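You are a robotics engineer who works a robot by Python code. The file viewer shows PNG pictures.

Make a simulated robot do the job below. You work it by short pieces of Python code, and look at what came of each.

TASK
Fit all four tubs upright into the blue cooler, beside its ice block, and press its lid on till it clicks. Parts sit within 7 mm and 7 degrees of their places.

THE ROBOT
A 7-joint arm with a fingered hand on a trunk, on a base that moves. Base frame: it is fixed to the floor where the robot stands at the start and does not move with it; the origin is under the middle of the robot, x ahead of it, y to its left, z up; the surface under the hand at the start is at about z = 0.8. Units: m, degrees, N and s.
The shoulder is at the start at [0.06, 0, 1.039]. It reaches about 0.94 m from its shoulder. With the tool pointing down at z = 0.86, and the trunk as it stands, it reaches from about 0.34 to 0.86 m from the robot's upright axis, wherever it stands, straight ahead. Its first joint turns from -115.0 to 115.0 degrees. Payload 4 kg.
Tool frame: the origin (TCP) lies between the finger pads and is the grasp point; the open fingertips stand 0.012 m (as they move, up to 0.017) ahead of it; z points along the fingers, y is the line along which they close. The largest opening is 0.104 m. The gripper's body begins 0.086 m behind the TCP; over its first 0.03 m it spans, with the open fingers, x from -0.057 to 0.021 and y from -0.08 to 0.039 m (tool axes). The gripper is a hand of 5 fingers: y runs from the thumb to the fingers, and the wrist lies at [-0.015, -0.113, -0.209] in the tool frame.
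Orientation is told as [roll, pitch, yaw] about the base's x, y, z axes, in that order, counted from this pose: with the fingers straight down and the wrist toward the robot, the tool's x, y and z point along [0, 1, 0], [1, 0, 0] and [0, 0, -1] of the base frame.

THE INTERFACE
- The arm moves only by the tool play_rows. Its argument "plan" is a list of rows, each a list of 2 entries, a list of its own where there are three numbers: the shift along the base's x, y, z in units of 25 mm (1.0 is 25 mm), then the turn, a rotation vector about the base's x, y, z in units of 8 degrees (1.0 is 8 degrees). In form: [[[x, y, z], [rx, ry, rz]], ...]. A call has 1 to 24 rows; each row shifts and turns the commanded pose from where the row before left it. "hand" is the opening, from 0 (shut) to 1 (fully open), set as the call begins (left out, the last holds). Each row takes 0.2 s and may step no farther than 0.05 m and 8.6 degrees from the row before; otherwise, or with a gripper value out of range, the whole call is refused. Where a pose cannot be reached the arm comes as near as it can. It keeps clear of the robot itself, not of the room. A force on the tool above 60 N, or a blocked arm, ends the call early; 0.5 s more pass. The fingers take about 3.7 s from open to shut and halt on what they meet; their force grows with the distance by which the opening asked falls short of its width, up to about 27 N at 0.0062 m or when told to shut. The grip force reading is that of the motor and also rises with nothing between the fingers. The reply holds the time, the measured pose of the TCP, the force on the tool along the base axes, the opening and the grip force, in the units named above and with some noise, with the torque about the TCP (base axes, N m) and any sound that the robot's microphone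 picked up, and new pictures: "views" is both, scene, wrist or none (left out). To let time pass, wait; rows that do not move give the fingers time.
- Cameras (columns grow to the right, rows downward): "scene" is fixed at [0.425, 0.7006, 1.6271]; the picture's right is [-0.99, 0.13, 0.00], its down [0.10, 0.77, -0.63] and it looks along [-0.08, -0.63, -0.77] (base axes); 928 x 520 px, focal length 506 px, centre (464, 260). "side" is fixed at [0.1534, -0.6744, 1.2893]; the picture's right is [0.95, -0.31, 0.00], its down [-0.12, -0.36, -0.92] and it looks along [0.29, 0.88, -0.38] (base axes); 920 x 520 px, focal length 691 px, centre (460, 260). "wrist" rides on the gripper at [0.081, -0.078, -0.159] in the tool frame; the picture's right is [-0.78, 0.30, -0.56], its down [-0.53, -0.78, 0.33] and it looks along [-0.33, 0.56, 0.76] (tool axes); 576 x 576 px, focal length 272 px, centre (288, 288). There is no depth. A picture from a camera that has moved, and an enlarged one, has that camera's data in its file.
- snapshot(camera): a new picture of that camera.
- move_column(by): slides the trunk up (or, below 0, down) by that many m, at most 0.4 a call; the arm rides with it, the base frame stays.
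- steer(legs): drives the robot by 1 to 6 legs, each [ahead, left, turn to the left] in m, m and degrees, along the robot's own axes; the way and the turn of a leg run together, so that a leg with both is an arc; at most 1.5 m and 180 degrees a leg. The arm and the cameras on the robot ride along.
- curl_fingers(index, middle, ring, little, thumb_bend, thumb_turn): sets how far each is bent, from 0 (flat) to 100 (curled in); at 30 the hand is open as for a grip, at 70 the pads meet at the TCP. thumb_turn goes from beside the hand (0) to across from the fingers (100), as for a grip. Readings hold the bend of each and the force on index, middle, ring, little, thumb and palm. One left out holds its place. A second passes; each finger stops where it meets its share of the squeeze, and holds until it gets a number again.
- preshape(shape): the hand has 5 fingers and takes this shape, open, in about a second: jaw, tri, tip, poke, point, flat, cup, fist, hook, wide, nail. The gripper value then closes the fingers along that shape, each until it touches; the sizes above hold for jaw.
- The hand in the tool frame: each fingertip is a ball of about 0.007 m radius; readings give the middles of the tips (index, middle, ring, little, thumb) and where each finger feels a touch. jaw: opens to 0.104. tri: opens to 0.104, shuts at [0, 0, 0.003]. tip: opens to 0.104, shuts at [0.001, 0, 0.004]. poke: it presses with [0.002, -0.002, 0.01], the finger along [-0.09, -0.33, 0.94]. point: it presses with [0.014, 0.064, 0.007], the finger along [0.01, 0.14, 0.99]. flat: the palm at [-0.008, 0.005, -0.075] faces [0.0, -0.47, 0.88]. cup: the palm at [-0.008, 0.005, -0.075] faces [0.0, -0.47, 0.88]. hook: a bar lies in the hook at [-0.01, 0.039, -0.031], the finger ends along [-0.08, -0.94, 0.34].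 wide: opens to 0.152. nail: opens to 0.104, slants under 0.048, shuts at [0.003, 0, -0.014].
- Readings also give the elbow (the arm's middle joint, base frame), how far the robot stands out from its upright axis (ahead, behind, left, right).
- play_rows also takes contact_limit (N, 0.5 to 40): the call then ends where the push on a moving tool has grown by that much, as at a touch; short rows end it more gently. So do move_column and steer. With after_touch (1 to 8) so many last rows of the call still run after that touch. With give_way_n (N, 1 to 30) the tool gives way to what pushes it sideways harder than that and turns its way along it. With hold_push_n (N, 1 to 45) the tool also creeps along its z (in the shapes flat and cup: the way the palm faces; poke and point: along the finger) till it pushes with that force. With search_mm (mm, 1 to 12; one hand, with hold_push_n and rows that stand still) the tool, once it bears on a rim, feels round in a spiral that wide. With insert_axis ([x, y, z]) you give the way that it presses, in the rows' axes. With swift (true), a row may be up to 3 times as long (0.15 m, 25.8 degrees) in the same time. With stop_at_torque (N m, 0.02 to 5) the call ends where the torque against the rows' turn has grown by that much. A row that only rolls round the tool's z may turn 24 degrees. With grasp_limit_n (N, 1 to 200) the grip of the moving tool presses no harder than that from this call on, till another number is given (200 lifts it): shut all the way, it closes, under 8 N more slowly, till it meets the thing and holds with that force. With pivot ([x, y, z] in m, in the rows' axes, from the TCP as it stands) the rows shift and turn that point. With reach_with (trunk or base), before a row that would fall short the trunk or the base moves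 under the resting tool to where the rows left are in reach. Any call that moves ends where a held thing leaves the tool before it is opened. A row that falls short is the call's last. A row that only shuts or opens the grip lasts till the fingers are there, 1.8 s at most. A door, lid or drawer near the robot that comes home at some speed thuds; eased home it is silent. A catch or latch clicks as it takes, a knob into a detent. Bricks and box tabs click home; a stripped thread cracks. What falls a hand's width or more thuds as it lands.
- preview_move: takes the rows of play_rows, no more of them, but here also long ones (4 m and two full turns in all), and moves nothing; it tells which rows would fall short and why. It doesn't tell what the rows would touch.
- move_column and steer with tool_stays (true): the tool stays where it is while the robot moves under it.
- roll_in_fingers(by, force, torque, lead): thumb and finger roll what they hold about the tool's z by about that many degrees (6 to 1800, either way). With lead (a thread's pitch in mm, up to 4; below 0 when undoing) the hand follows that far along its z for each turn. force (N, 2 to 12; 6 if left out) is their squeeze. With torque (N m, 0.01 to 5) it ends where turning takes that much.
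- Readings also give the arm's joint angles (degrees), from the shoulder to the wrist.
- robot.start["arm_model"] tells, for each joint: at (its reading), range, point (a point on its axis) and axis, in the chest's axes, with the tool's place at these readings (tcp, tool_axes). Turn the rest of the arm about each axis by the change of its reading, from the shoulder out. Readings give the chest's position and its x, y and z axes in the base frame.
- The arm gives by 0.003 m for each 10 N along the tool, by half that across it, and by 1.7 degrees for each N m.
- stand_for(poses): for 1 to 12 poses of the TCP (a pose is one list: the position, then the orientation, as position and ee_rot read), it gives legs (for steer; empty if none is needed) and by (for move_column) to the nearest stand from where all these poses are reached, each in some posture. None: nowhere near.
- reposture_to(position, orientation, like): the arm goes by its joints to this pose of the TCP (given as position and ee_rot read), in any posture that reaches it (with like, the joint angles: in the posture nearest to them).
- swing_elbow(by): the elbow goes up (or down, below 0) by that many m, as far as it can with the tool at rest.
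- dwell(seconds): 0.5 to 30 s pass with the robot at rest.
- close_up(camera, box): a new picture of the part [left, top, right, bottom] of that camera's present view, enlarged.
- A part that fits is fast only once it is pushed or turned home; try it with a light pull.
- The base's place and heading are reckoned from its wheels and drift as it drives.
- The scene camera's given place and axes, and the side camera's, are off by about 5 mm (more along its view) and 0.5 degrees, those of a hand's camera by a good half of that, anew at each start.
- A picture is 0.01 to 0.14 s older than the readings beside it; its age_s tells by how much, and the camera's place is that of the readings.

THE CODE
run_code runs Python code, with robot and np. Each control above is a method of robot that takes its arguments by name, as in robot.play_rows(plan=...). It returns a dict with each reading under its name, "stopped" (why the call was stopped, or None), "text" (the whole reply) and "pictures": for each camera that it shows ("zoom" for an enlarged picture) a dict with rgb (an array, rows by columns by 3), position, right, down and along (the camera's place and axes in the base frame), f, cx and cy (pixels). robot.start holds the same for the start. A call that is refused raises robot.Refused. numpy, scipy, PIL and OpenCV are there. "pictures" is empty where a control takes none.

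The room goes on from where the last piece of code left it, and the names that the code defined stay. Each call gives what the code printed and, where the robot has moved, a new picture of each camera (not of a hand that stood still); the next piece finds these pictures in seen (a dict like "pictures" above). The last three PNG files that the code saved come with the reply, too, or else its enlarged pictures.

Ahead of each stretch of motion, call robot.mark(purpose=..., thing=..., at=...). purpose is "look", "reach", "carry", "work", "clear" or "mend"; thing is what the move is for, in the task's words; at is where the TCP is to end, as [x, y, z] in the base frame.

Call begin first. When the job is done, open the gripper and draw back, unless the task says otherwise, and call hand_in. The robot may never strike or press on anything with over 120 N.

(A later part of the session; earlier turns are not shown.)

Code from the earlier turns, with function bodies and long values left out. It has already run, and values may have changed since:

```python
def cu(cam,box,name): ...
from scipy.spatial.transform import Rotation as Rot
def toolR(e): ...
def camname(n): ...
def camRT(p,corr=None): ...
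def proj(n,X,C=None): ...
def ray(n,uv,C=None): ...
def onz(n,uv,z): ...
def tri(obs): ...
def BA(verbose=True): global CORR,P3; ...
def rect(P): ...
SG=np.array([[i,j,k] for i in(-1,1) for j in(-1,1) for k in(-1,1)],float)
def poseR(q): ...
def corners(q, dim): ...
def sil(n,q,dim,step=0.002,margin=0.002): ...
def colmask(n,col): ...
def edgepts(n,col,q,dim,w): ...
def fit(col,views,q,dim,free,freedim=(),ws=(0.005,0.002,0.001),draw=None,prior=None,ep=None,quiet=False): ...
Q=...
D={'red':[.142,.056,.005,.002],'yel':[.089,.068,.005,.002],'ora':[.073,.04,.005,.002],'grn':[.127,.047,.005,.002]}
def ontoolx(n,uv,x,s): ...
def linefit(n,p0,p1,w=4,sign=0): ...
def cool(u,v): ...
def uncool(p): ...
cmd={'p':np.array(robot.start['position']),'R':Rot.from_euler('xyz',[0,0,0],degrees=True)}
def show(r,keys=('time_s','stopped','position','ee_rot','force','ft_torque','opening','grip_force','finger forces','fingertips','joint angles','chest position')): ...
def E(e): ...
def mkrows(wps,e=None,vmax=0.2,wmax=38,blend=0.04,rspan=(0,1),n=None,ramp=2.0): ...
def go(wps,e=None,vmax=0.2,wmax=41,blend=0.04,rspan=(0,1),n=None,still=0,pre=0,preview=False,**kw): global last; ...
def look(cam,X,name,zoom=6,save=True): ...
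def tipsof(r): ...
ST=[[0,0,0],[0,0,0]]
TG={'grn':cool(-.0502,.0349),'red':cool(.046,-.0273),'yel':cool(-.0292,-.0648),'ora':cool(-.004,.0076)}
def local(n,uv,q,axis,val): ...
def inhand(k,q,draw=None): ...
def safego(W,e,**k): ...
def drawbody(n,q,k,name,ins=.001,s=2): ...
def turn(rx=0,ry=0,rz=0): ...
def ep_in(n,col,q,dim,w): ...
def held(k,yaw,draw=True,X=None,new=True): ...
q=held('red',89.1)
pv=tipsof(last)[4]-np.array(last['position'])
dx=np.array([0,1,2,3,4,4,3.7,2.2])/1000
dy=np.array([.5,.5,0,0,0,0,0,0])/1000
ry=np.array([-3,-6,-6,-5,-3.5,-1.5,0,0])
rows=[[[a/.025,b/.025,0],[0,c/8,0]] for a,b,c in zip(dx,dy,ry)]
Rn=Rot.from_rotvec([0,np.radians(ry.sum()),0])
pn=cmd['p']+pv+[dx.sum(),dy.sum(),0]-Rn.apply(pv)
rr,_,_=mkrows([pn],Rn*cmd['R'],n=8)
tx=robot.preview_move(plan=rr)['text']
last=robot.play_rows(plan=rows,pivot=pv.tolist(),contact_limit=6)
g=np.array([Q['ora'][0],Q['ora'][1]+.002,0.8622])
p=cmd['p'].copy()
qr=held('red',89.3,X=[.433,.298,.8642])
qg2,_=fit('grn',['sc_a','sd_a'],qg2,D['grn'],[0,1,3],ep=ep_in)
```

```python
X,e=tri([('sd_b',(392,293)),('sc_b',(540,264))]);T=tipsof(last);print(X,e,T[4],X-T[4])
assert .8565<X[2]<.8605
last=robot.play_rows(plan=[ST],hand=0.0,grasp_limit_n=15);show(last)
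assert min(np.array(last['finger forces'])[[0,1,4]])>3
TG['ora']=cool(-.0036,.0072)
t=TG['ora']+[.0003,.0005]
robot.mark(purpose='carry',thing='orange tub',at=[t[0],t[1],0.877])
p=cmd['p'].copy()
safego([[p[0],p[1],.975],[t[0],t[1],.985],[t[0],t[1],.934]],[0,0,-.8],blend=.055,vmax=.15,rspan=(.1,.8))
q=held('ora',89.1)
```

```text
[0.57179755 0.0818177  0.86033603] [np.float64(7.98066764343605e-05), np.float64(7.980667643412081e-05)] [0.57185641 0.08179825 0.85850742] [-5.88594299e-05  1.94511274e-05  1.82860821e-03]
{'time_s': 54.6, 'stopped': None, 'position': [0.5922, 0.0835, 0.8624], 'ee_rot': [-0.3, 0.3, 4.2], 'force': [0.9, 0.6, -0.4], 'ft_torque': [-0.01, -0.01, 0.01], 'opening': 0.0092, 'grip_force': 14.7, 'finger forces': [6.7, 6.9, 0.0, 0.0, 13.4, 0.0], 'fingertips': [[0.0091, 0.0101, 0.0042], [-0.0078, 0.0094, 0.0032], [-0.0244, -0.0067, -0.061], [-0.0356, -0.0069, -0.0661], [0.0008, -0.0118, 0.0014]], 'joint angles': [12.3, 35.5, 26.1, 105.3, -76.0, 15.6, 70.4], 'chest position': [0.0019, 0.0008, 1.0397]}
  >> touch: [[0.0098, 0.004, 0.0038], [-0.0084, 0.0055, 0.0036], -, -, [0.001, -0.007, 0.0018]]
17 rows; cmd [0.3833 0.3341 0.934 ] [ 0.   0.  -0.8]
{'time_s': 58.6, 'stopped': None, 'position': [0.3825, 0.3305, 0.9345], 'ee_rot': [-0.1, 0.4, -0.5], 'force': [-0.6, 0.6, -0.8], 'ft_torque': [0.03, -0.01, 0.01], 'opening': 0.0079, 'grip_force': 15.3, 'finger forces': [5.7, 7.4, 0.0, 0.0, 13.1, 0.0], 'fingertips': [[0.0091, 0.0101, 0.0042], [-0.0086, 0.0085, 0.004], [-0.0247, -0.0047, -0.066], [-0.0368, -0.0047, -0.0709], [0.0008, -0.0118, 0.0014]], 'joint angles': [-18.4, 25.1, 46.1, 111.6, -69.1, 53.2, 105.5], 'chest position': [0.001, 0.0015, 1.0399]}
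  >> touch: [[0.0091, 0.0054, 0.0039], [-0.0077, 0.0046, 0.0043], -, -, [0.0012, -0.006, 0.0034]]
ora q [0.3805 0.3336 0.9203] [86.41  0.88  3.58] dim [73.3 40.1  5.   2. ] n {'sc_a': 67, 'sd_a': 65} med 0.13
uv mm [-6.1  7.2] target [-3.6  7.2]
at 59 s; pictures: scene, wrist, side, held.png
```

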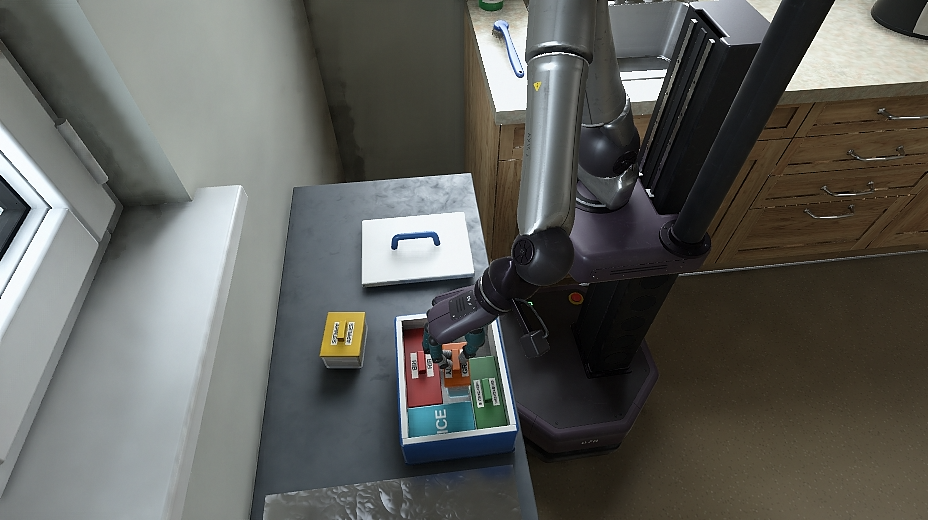

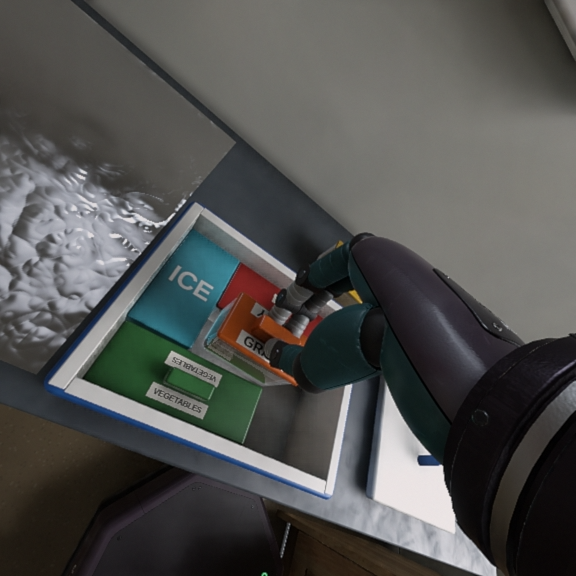

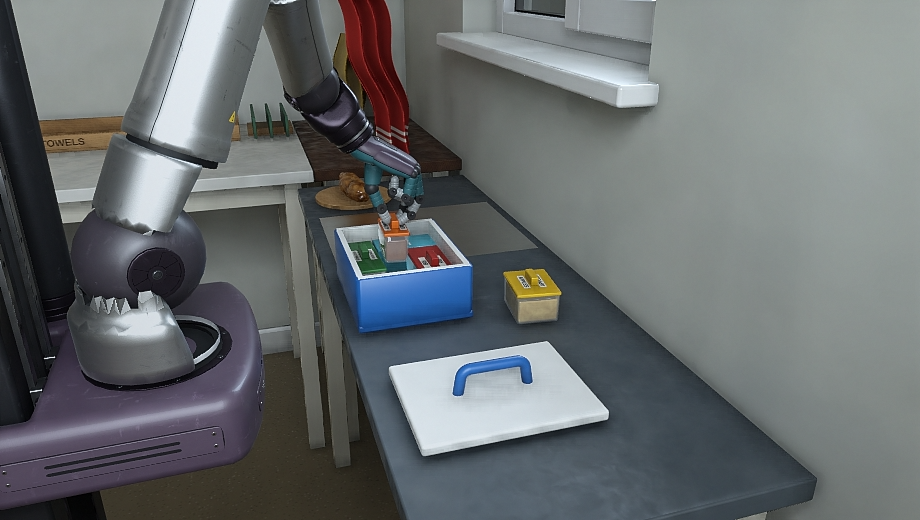

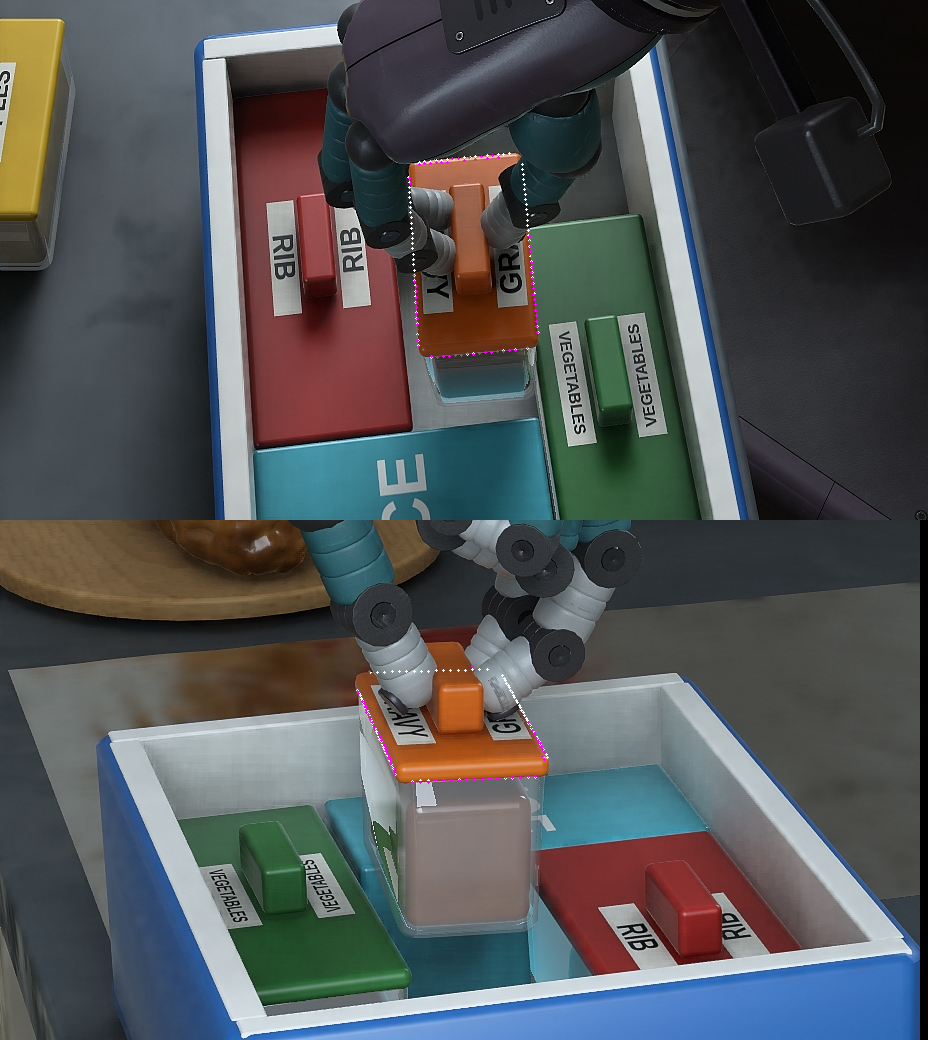

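```python
go([cmd['p']+[.0015,0,-.0035]],turn(-.6,-3.1,2.0),n=4,contact_limit=4)
q=held('ora',89.1,draw=False)
drawbody('sd_a',q,'ora','b1.png');drawbody('sc_a',q,'ora','b2.png')
def bottom(q,k):
    C=(SG*[D[k][0]/2,D[k][1]/2,.02475]+[0,0,-.02475])@poseR(q).T+q[:3]
    print('bottom corners',[(uncool(c)*1000).round(1).tolist()+[round(float(c[2]),4)] for c in C[::2]])
bottom(q,'ora')
```

```text
4 rows; cmd [0.3848 0.3341 0.9305] [-0.61 -3.1   1.22]
{'time_s': 59.8, 'stopped': None, 'position': [0.3831, 0.3314, 0.9312], 'ee_rot': [-0.7, -2.7, 1.4], 'force': [-0.4, -0.7, -1.1], 'ft_torque': [0.02, -0.02, 0.01], 'opening': 0.0082, 'grip_force': 14.1, 'finger forces': [5.9, 7.3, 0.0, 0.0, 13.3, 0.0], 'fingertips': [[0.0079, 0.0099, 0.0038], [-0.0092, 0.0087, 0.0029], [-0.0247, -0.0047, -0.066], [-0.0368, -0.0047, -0.0709], [0.0008, -0.0118, 0.0014]], 'joint angles': [-20.3, 25.0, 44.8, 113.4, -74.0, 52.9, 108.7], 'chest position': [0.0009, 0.0015, 1.0399]}
  >> touch: [[0.0092, 0.0064, 0.0038], [-0.0091, 0.0043, 0.0034], -, -, [-0.0002, -0.0073, 0.0028]]
ora q [0.3828 0.3336 0.918 ] [87.96  1.74  0.3 ] dim [73.3 40.1  5.   2. ] n {'sc_a': 58, 'sd_a': 67} med 0.13
uv mm [-3.8  7.3] target [-3.6  7.2]
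bottom corners [[15.1, -28.3, 0.8673], [-24.9, -27.5, 0.8675], [16.7, 45.0, 0.8695], [-23.4, 45.8, 0.8697]]
at 60 s; pictures: scene, wrist, side, b1.png, b2.png
```

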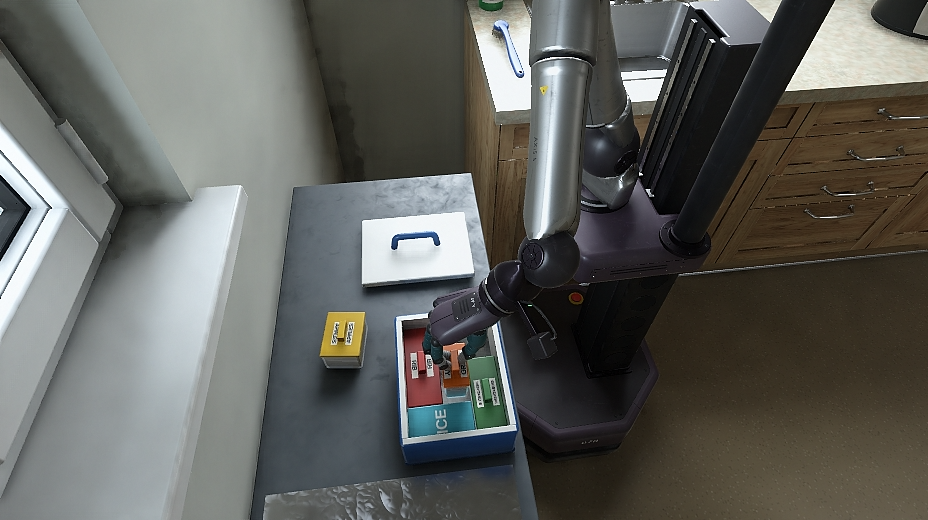

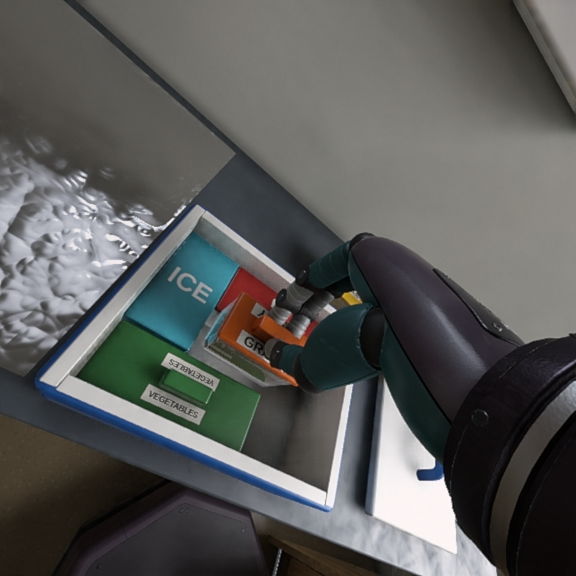

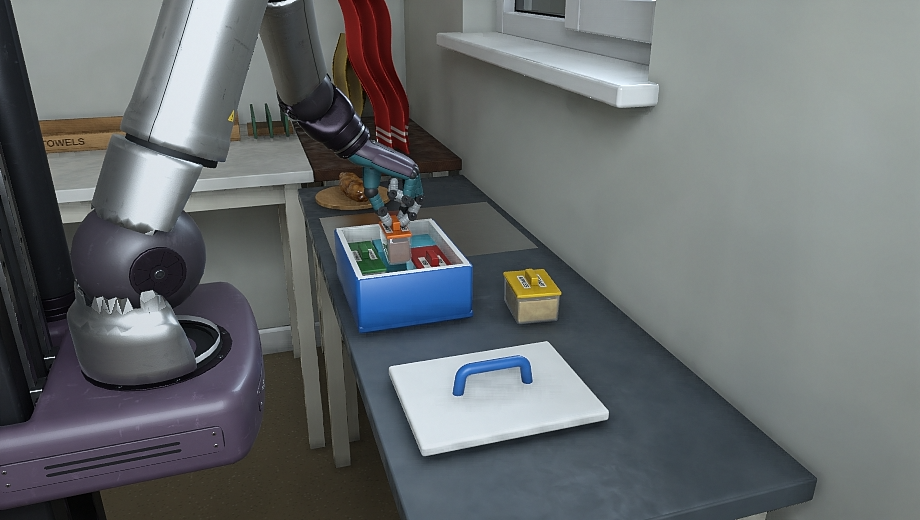

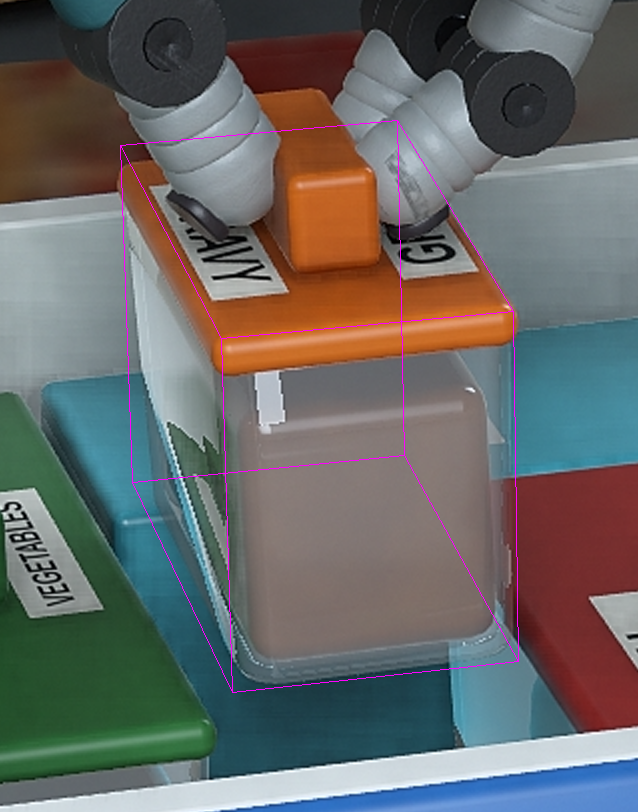

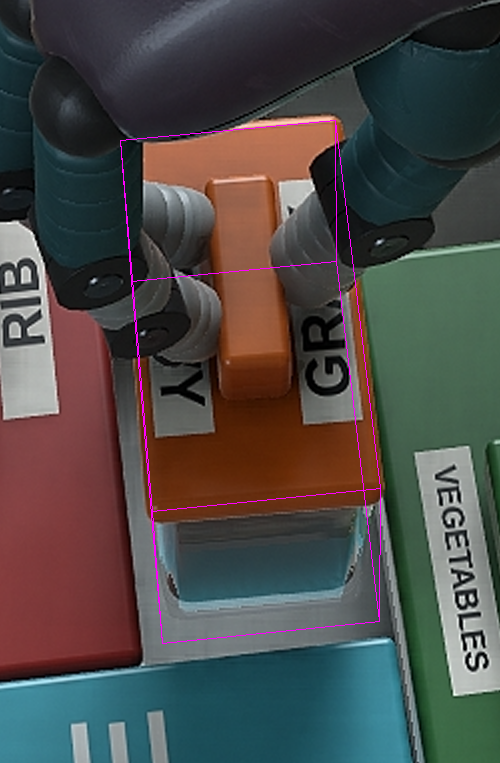

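```python
p=cmd['p']+[.0005,-.0006,0]
go([p+[0,0,-.002],p+[0,0,-.015],p+[0,.0017,-.0545]],turn(0,0,.6),vmax=.025,blend=.002,rspan=(0,.06),contact_limit=4,still=2)
print(last.get('mean force'))
q=held('ora',89.1)
```

```text
15 rows; cmd [0.3853 0.3352 0.876 ] [-0.61 -3.1   1.82]
{'time_s': 63.3, 'stopped': "stopped in row 15: the force on the tool changed by as much as was asked; the commanded pose now lies on the row's line, as far along as the tool got", 'position': [0.3844, 0.3336, 0.8791], 'ee_rot': [-0.8, -3.2, 1.9], 'force': [0.4, -0.4, 0.5], 'ft_torque': [-0.02, -0.01, 0.04], 'opening': 0.0082, 'grip_force': 14.8, 'finger forces': [5.9, 8.0, 0.0, 0.0, 13.5, 0.0], 'fingertips': [[0.0079, 0.0099, 0.0038], [-0.0092, 0.0087, 0.0029], [-0.0247, -0.0047, -0.066], [-0.0368, -0.0047, -0.0709], [0.0, -0.0122, 0.0023]], 'joint angles': [-23.8, 32.4, 41.1, 115.2, -84.8, 52.4, 119.3], 'chest position': [0.001, 0.0014, 1.0395]}
  >> touch: [[0.009, 0.0054, 0.0044], [-0.0082, 0.005, 0.0026], -, -, [0.0001, -0.0069, 0.0033]]
[0.72, 0.18, 2.76]
ora q [0.3834 0.3336 0.8648] [88.98  0.28 -1.2 ] dim [73.3 40.1  5.   2. ] n {'sc_a': 51, 'sd_a': 64} med 0.08
uv mm [-3.2  7.3] target [-3.6  7.2]
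at 63 s; pictures: scene, wrist, side, held.png
```

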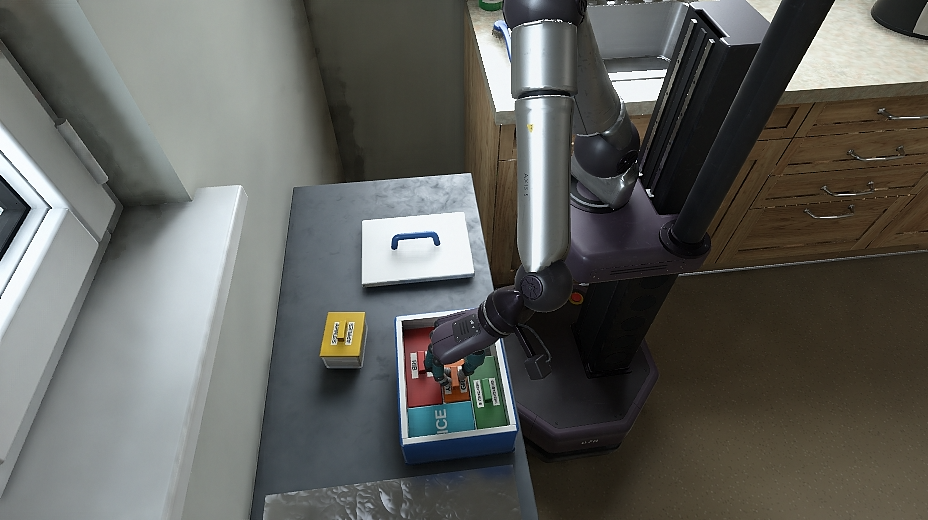

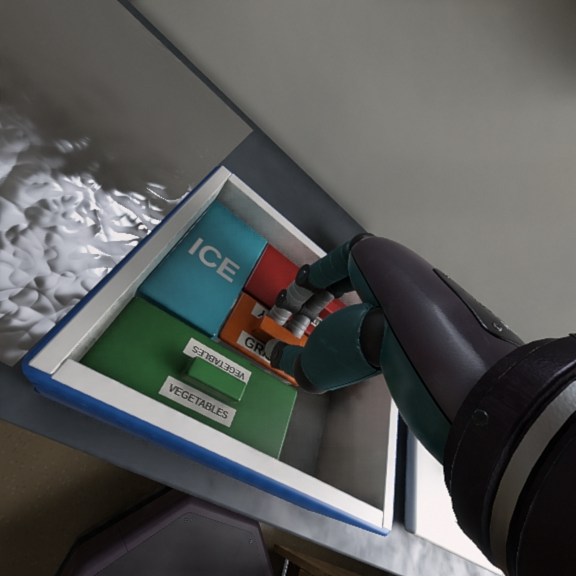

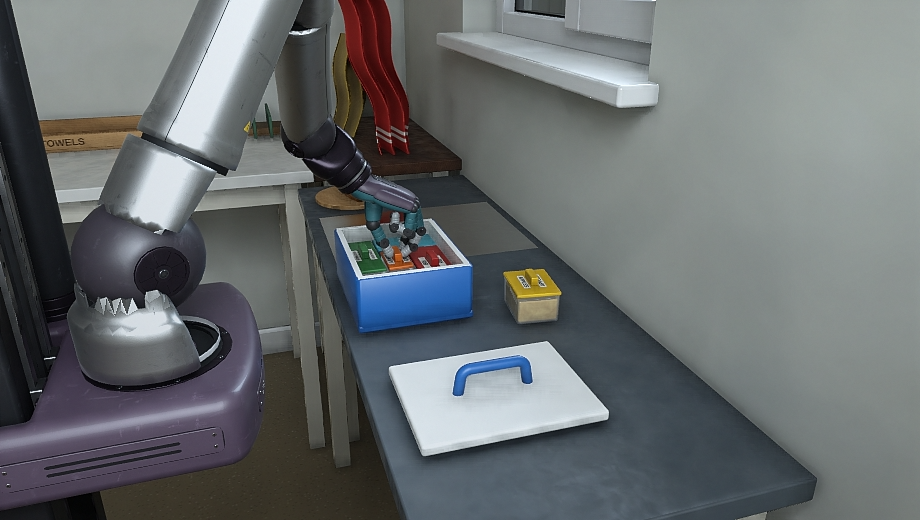

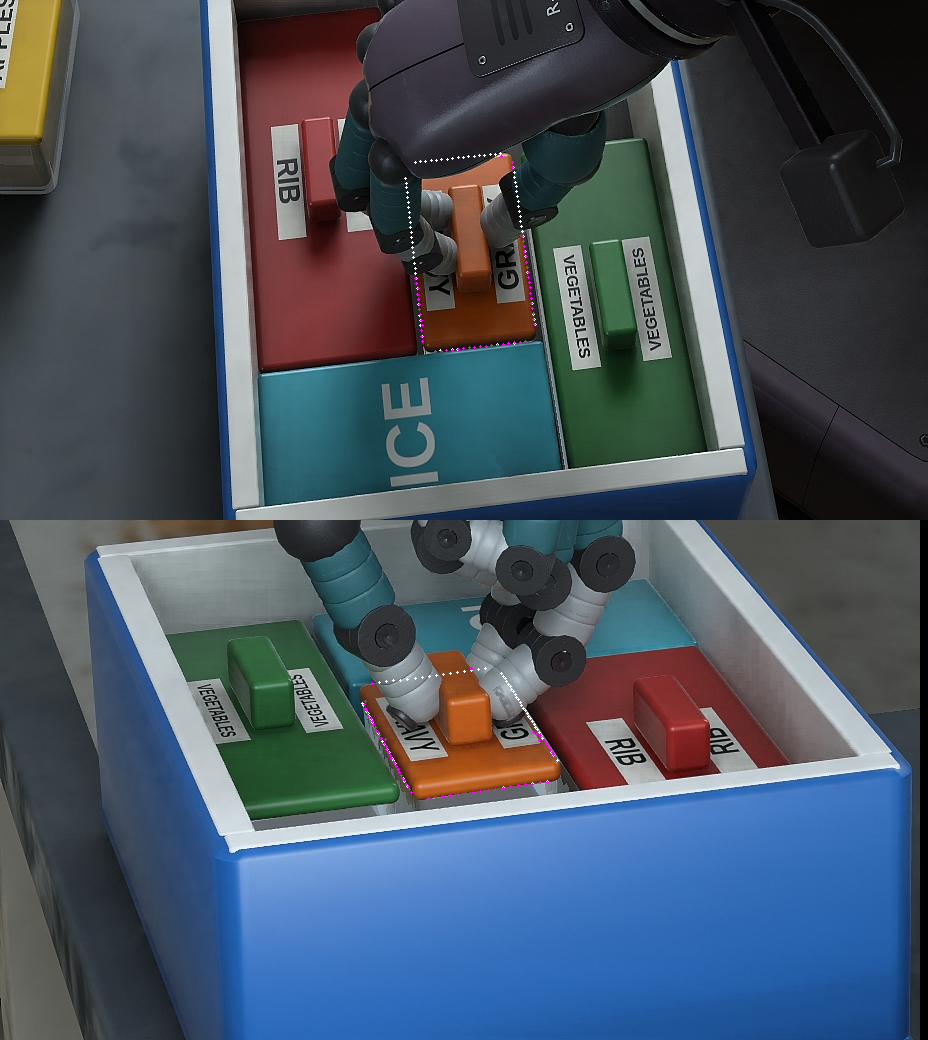

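```python
cmd['p']=np.array([.3853,.3352,.8783]);cmd['R']=E([-.61,-3.1,1.82])
robot.mark(purpose='clear',thing='orange tub',at=[.385,.335,.93])
last=robot.play_rows(plan=[ST],hand=0.22);show(last)
g=np.array([Q['yel'][0]+.0005,Q['yel'][1]+.003,0.8615])
robot.mark(purpose='reach',thing='yellow tub',at=g.tolist())
p=cmd['p'].copy()
safego([[p[0],p[1],.94],[g[0],g[1],.935],g],[0,0,-7.9],blend=.045,rspan=(.1,.85))
look('scene',g+[0,0,.01],'sc_b',6);look('side',g+[0,0,.0],'sd_b',6)
qo=held('ora',89.3,X=[.3834,.3336,.8642])
qo,_=fit('ora',['sc_a'],[qo[0],qo[1],.8642,qo[3],0,0],D['ora'],[0,1,3],ep=ep_in);print(uncool(qo))
qg2,_=fit('grn',['sc_a','sd_a'],qg2,D['grn'],[0,1,3],ep=ep_in);print(uncool(qg2))
```

```text
{'time_s': 64.8, 'stopped': None, 'position': [0.3844, 0.3336, 0.8789], 'ee_rot': [-0.8, -3.2, 1.9], 'force': [1.2, -0.9, 0.1], 'ft_torque': [0.04, -0.02, 0.01], 'opening': 0.0257, 'grip_force': 0.1, 'finger forces': [0.0, 0.1, 0.1, 0.1, 0.1, 0.1], 'fingertips': [[0.0081, 0.0179, 0.0041], [-0.0096, 0.0189, 0.0039], [-0.0249, -0.0083, -0.0558], [-0.0358, -0.0074, -0.0646], [0.0, -0.0198, 0.0018]], 'joint angles': [-23.8, 32.4, 41.1, 115.2, -84.8, 52.4, 119.3], 'chest position': [0.0009, 0.0015, 1.0395]}
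10 rows; cmd [0.5664 0.2149 0.8615] [ 0.   0.  -7.9]
{'time_s': 67.4, 'stopped': None, 'position': [0.5667, 0.2125, 0.863], 'ee_rot': [-0.4, -0.3, -7.5], 'force': [0.3, -0.1, 1.6], 'ft_torque': [0.02, 0.05, 0.04], 'opening': 0.0257, 'grip_force': 0.0, 'finger forces': [0.1, 0.1, 0.0, 0.0, 1.3, 0.0], 'fingertips': [[0.0081, 0.0179, 0.0041], [-0.0096, 0.0189, 0.0039], [-0.0249, -0.0083, -0.0558], [-0.0372, -0.0083, -0.0625], [0.0, -0.0198, 0.0018]], 'joint angles': [-4.4, 39.6, 32.1, 101.3, -82.4, 38.9, 98.9], 'chest position': [0.0015, 0.0011, 1.0402]}
  >> touch: [-, -, -, -, [0.0043, -0.0235, 0.0117]]
ora q [0.3835 0.3336 0.8644] [8.899e+01 2.600e-01 4.000e-02] dim [73.3 40.1  5.   2. ] n {'sc_a': 91, 'sd_a': 92} med 0.1
uv mm [-3.1  7.3] target [-3.6  7.2]
ora q [0.3836 0.3334 0.8642] [88.97  0.    0.  ] dim [73.3 40.1  5.   2. ] n {'sc_a': 88} med 0.09
[-0.00304765  0.00705742]
grn q [0.3361 0.3627 0.864 ] [89.78  0.19 -0.3 ] dim [128.1  48.2   5.    2. ] n {'sc_a': 135, 'sd_a': 95} med 0.1
[-0.05091964  0.03564903]
at 67 s; pictures: scene, wrist, side, sc_b.png, sd_b.png, held.png
```

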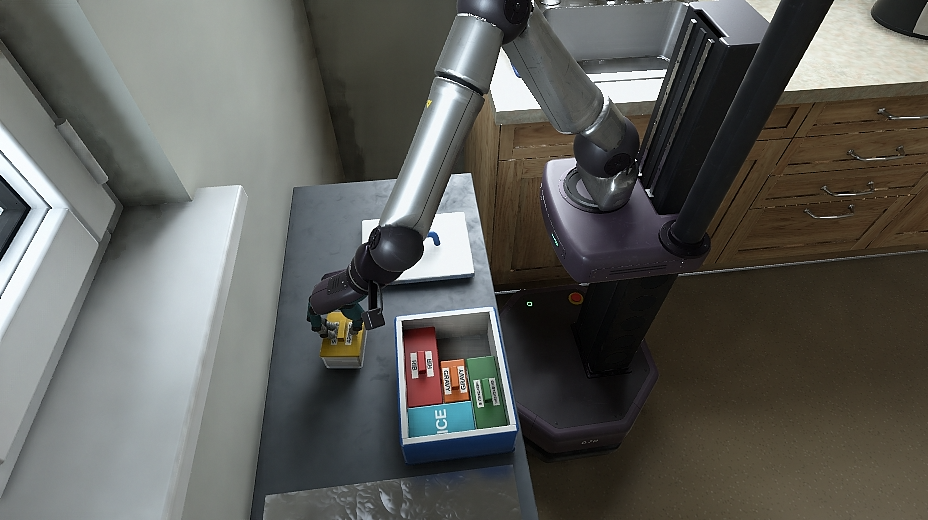

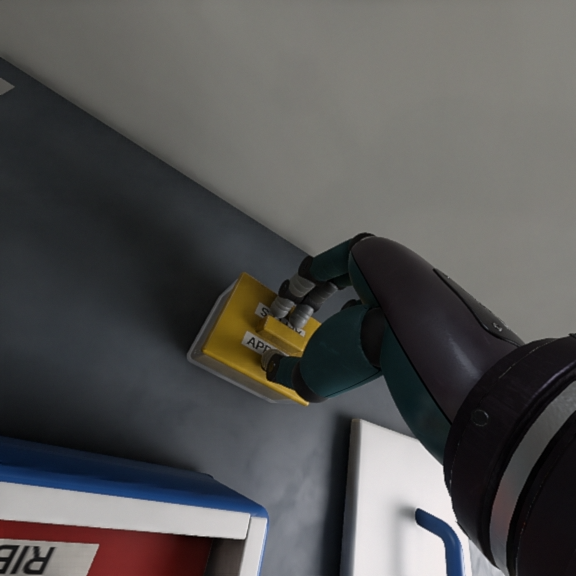

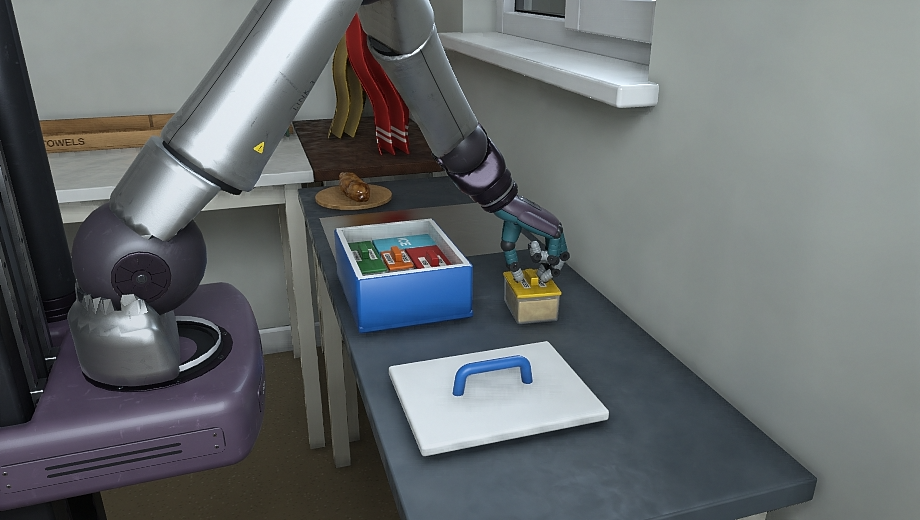

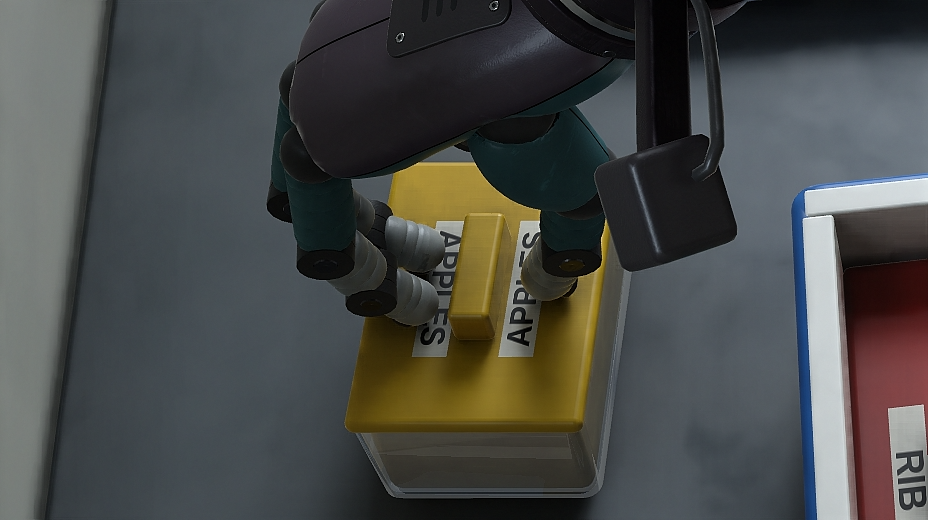

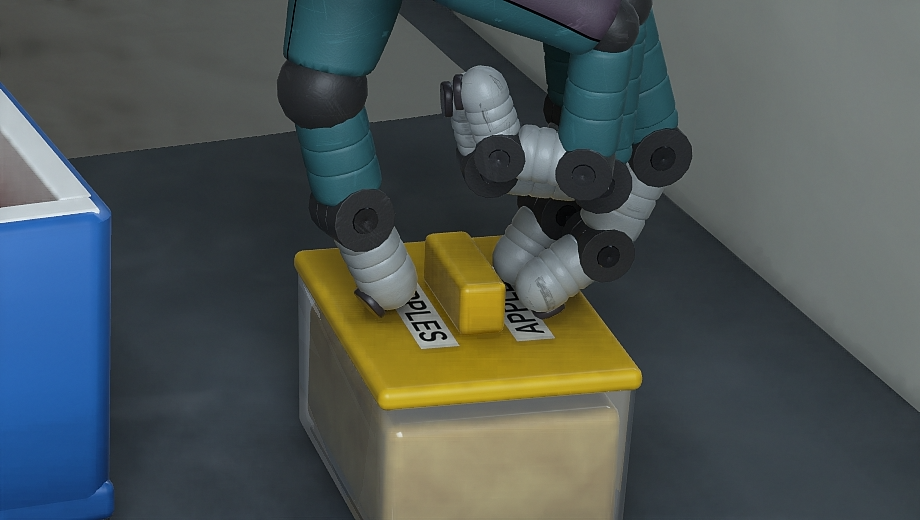

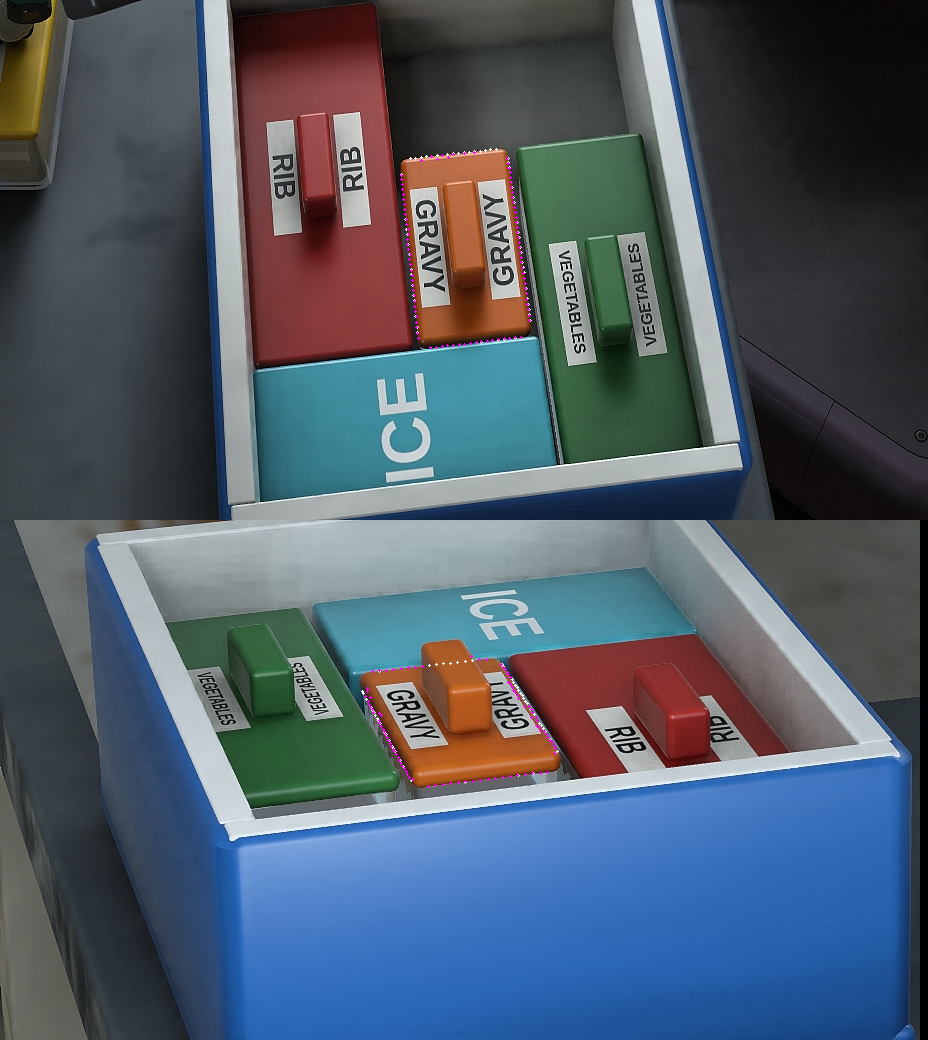

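```python
last=robot.play_rows(plan=[ST],hand=0.0,grasp_limit_n=17);show(last)
assert min(np.array(last['finger forces'])[[0,1,4]])>3
TG['yel']=cool(-.0282,-.065)
t=TG['yel']+[.001,.003]
robot.mark(purpose='carry',thing='yellow tub',at=[*TG['yel'],0.878])
p=cmd['p'].copy()
safego([[p[0],p[1],.98],[t[0],t[1],.984],[t[0],t[1],.958]],[0,0,89.15],blend=.05,vmax=.15,rspan=(.12,.94))
q=held('yel',-.85);bottom(q,'yel')
```

```text
{'time_s': 69.6, 'stopped': None, 'position': [0.5642, 0.2117, 0.8624], 'ee_rot': [-0.4, -0.3, -7.5], 'force': [0.0, -0.5, 2.3], 'ft_torque': [-0.01, 0.04, 0.04], 'opening': 0.0083, 'grip_force': 16.6, 'finger forces': [6.4, 7.4, 0.0, 0.1, 17.7, 0.1], 'fingertips': [[0.0088, 0.0112, 0.003], [-0.0095, 0.0114, 0.0041], [-0.0251, -0.0069, -0.0614], [-0.0368, -0.0079, -0.069], [-0.0003, -0.0103, 0.0025]], 'joint angles': [-4.4, 39.6, 32.2, 101.3, -82.2, 38.9, 98.8], 'chest position': [0.0012, 0.0011, 1.0401]}
  >> touch: [[0.0102, 0.0072, 0.0024], [-0.0091, 0.0073, 0.0039], -, -, [0.0008, -0.0074, 0.0038]]
17 rows; cmd [0.3583 0.2647 0.958 ] [ 0.    0.   89.15]
{'time_s': 73.5, 'stopped': None, 'position': [0.3599, 0.2625, 0.9589], 'ee_rot': [-0.2, -0.2, 89.0], 'force': [-0.7, -0.1, -2.2], 'ft_torque': [-0.02, 0.01, 0.0], 'opening': 0.0083, 'grip_force': 16.7, 'finger forces': [7.6, 7.8, 0.1, 0.0, 16.2, 0.0], 'fingertips': [[0.0085, 0.0121, 0.0033], [-0.011, 0.011, 0.0036], [-0.0268, -0.0049, -0.065], [-0.0371, -0.0051, -0.0713], [-0.0003, -0.0103, 0.0025]], 'joint angles': [39.7, 56.3, 94.9, 117.0, -45.9, 43.2, -19.5], 'chest position': [0.0017, -0.0003, 1.0399]}
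  >> touch: [[0.009, 0.0064, 0.0029], [-0.0094, 0.0071, 0.0035], -, -, [-0.0001, -0.0046, 0.0028]]
yel q [0.3593 0.2624 0.9457] [-2.33 -0.11  0.06] dim [89.1 67.4  5.   2. ] n {'sc_a': 98, 'sd_a': 124} med 0.14
uv mm [-26.2 -64.3] target [-28.2 -65. ]
bottom corners [[-71.7, -96.9, 0.8963], [-69.9, -29.6, 0.8962], [17.4, -99.2, 0.8962], [19.1, -31.9, 0.8961]]
at 73 s; pictures: scene, wrist, side, held.png
```

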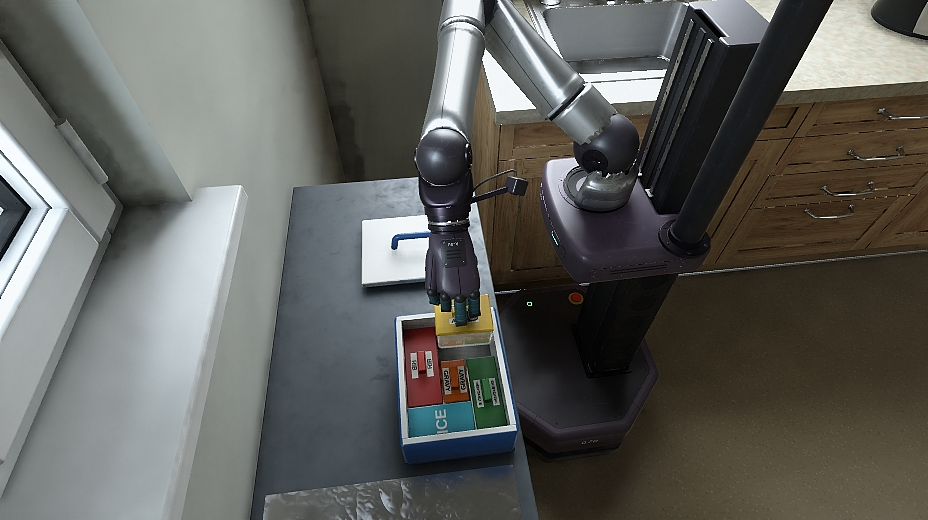

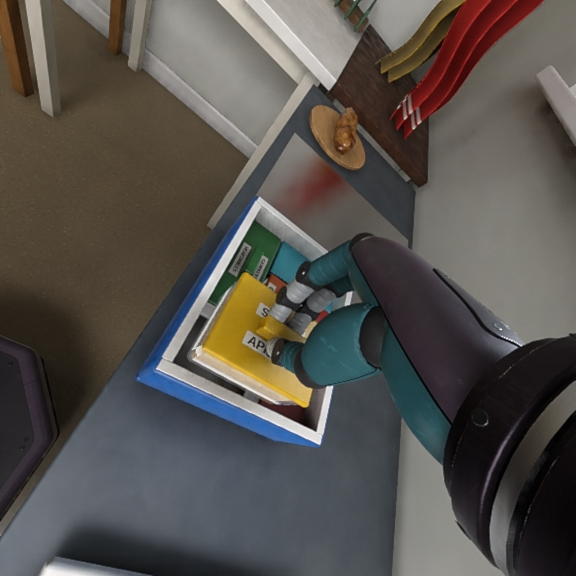

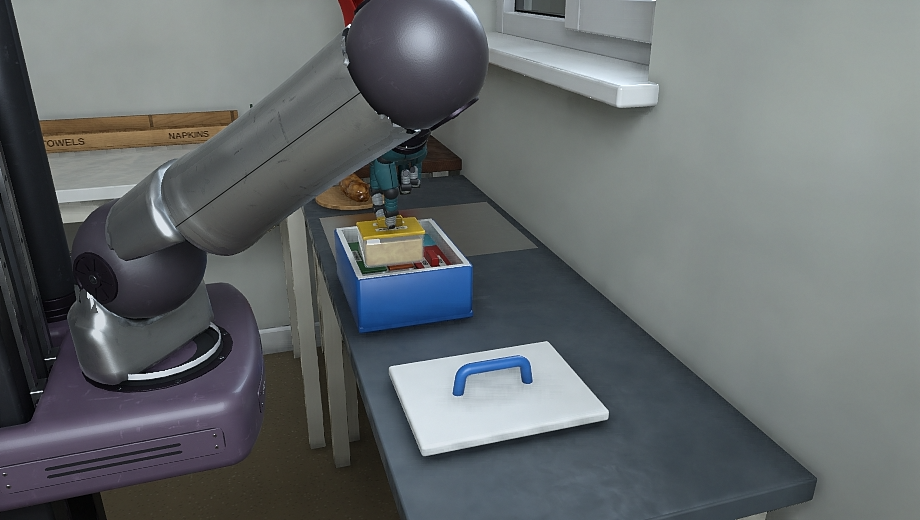

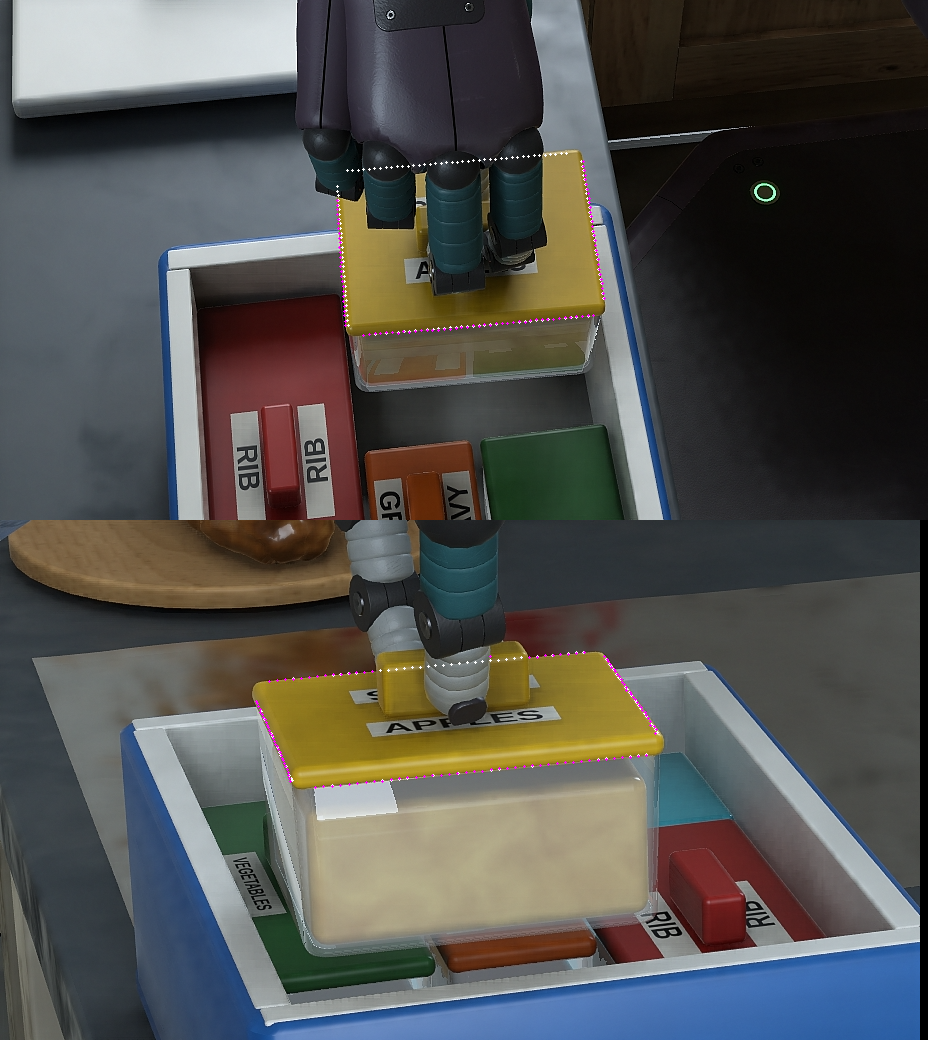

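```python
p=cmd['p']+[-.0015,0,0]
go([p+[0,0,-.004],p+[-.0003,-.0003,-.027]],turn(0,0,1.2),vmax=.025,blend=.003,rspan=(0,.4),contact_limit=4)
q=held('yel',-.85);bottom(q,'yel');drawbody('sc_a',q,'yel','b2.png')
```

```text
8 rows; cmd [0.3565 0.2644 0.931 ] [ 0.    0.   90.35]
{'time_s': 75.7, 'stopped': None, 'position': [0.3549, 0.2616, 0.9318], 'ee_rot': [0.0, -0.2, 90.2], 'force': [-0.8, 0.2, -2.5], 'ft_torque': [0.0, 0.01, 0.02], 'opening': 0.0083, 'grip_force': 17.4, 'finger forces': [7.7, 7.7, 0.0, 0.0, 16.3, 0.1], 'fingertips': [[0.0085, 0.0121, 0.0033], [-0.011, 0.011, 0.0036], [-0.0268, -0.0049, -0.065], [-0.0371, -0.0051, -0.0713], [-0.0003, -0.0103, 0.0025]], 'joint angles': [38.3, 57.6, 90.8, 118.6, -48.2, 39.9, -20.3], 'chest position': [0.0016, -0.0003, 1.0399]}
  >> touch: [[0.0085, 0.0072, 0.0032], [-0.0085, 0.0072, 0.0043], -, -, [0.0005, -0.0051, 0.0032]]
yel q [0.3567 0.2622 0.9187] [-1.18 -0.2   0.14] dim [89.1 67.4  5.   2. ] n {'sc_a': 97, 'sd_a': 124} med 0.13
uv mm [-28.8 -64.5] target [-28.2 -65. ]
bottom corners [[-73.6, -98.1, 0.8695], [-73.3, -30.7, 0.8692], [15.4, -98.6, 0.8692], [15.8, -31.3, 0.869]]
at 76 s; pictures: scene, wrist, side, held.png, b2.png
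```

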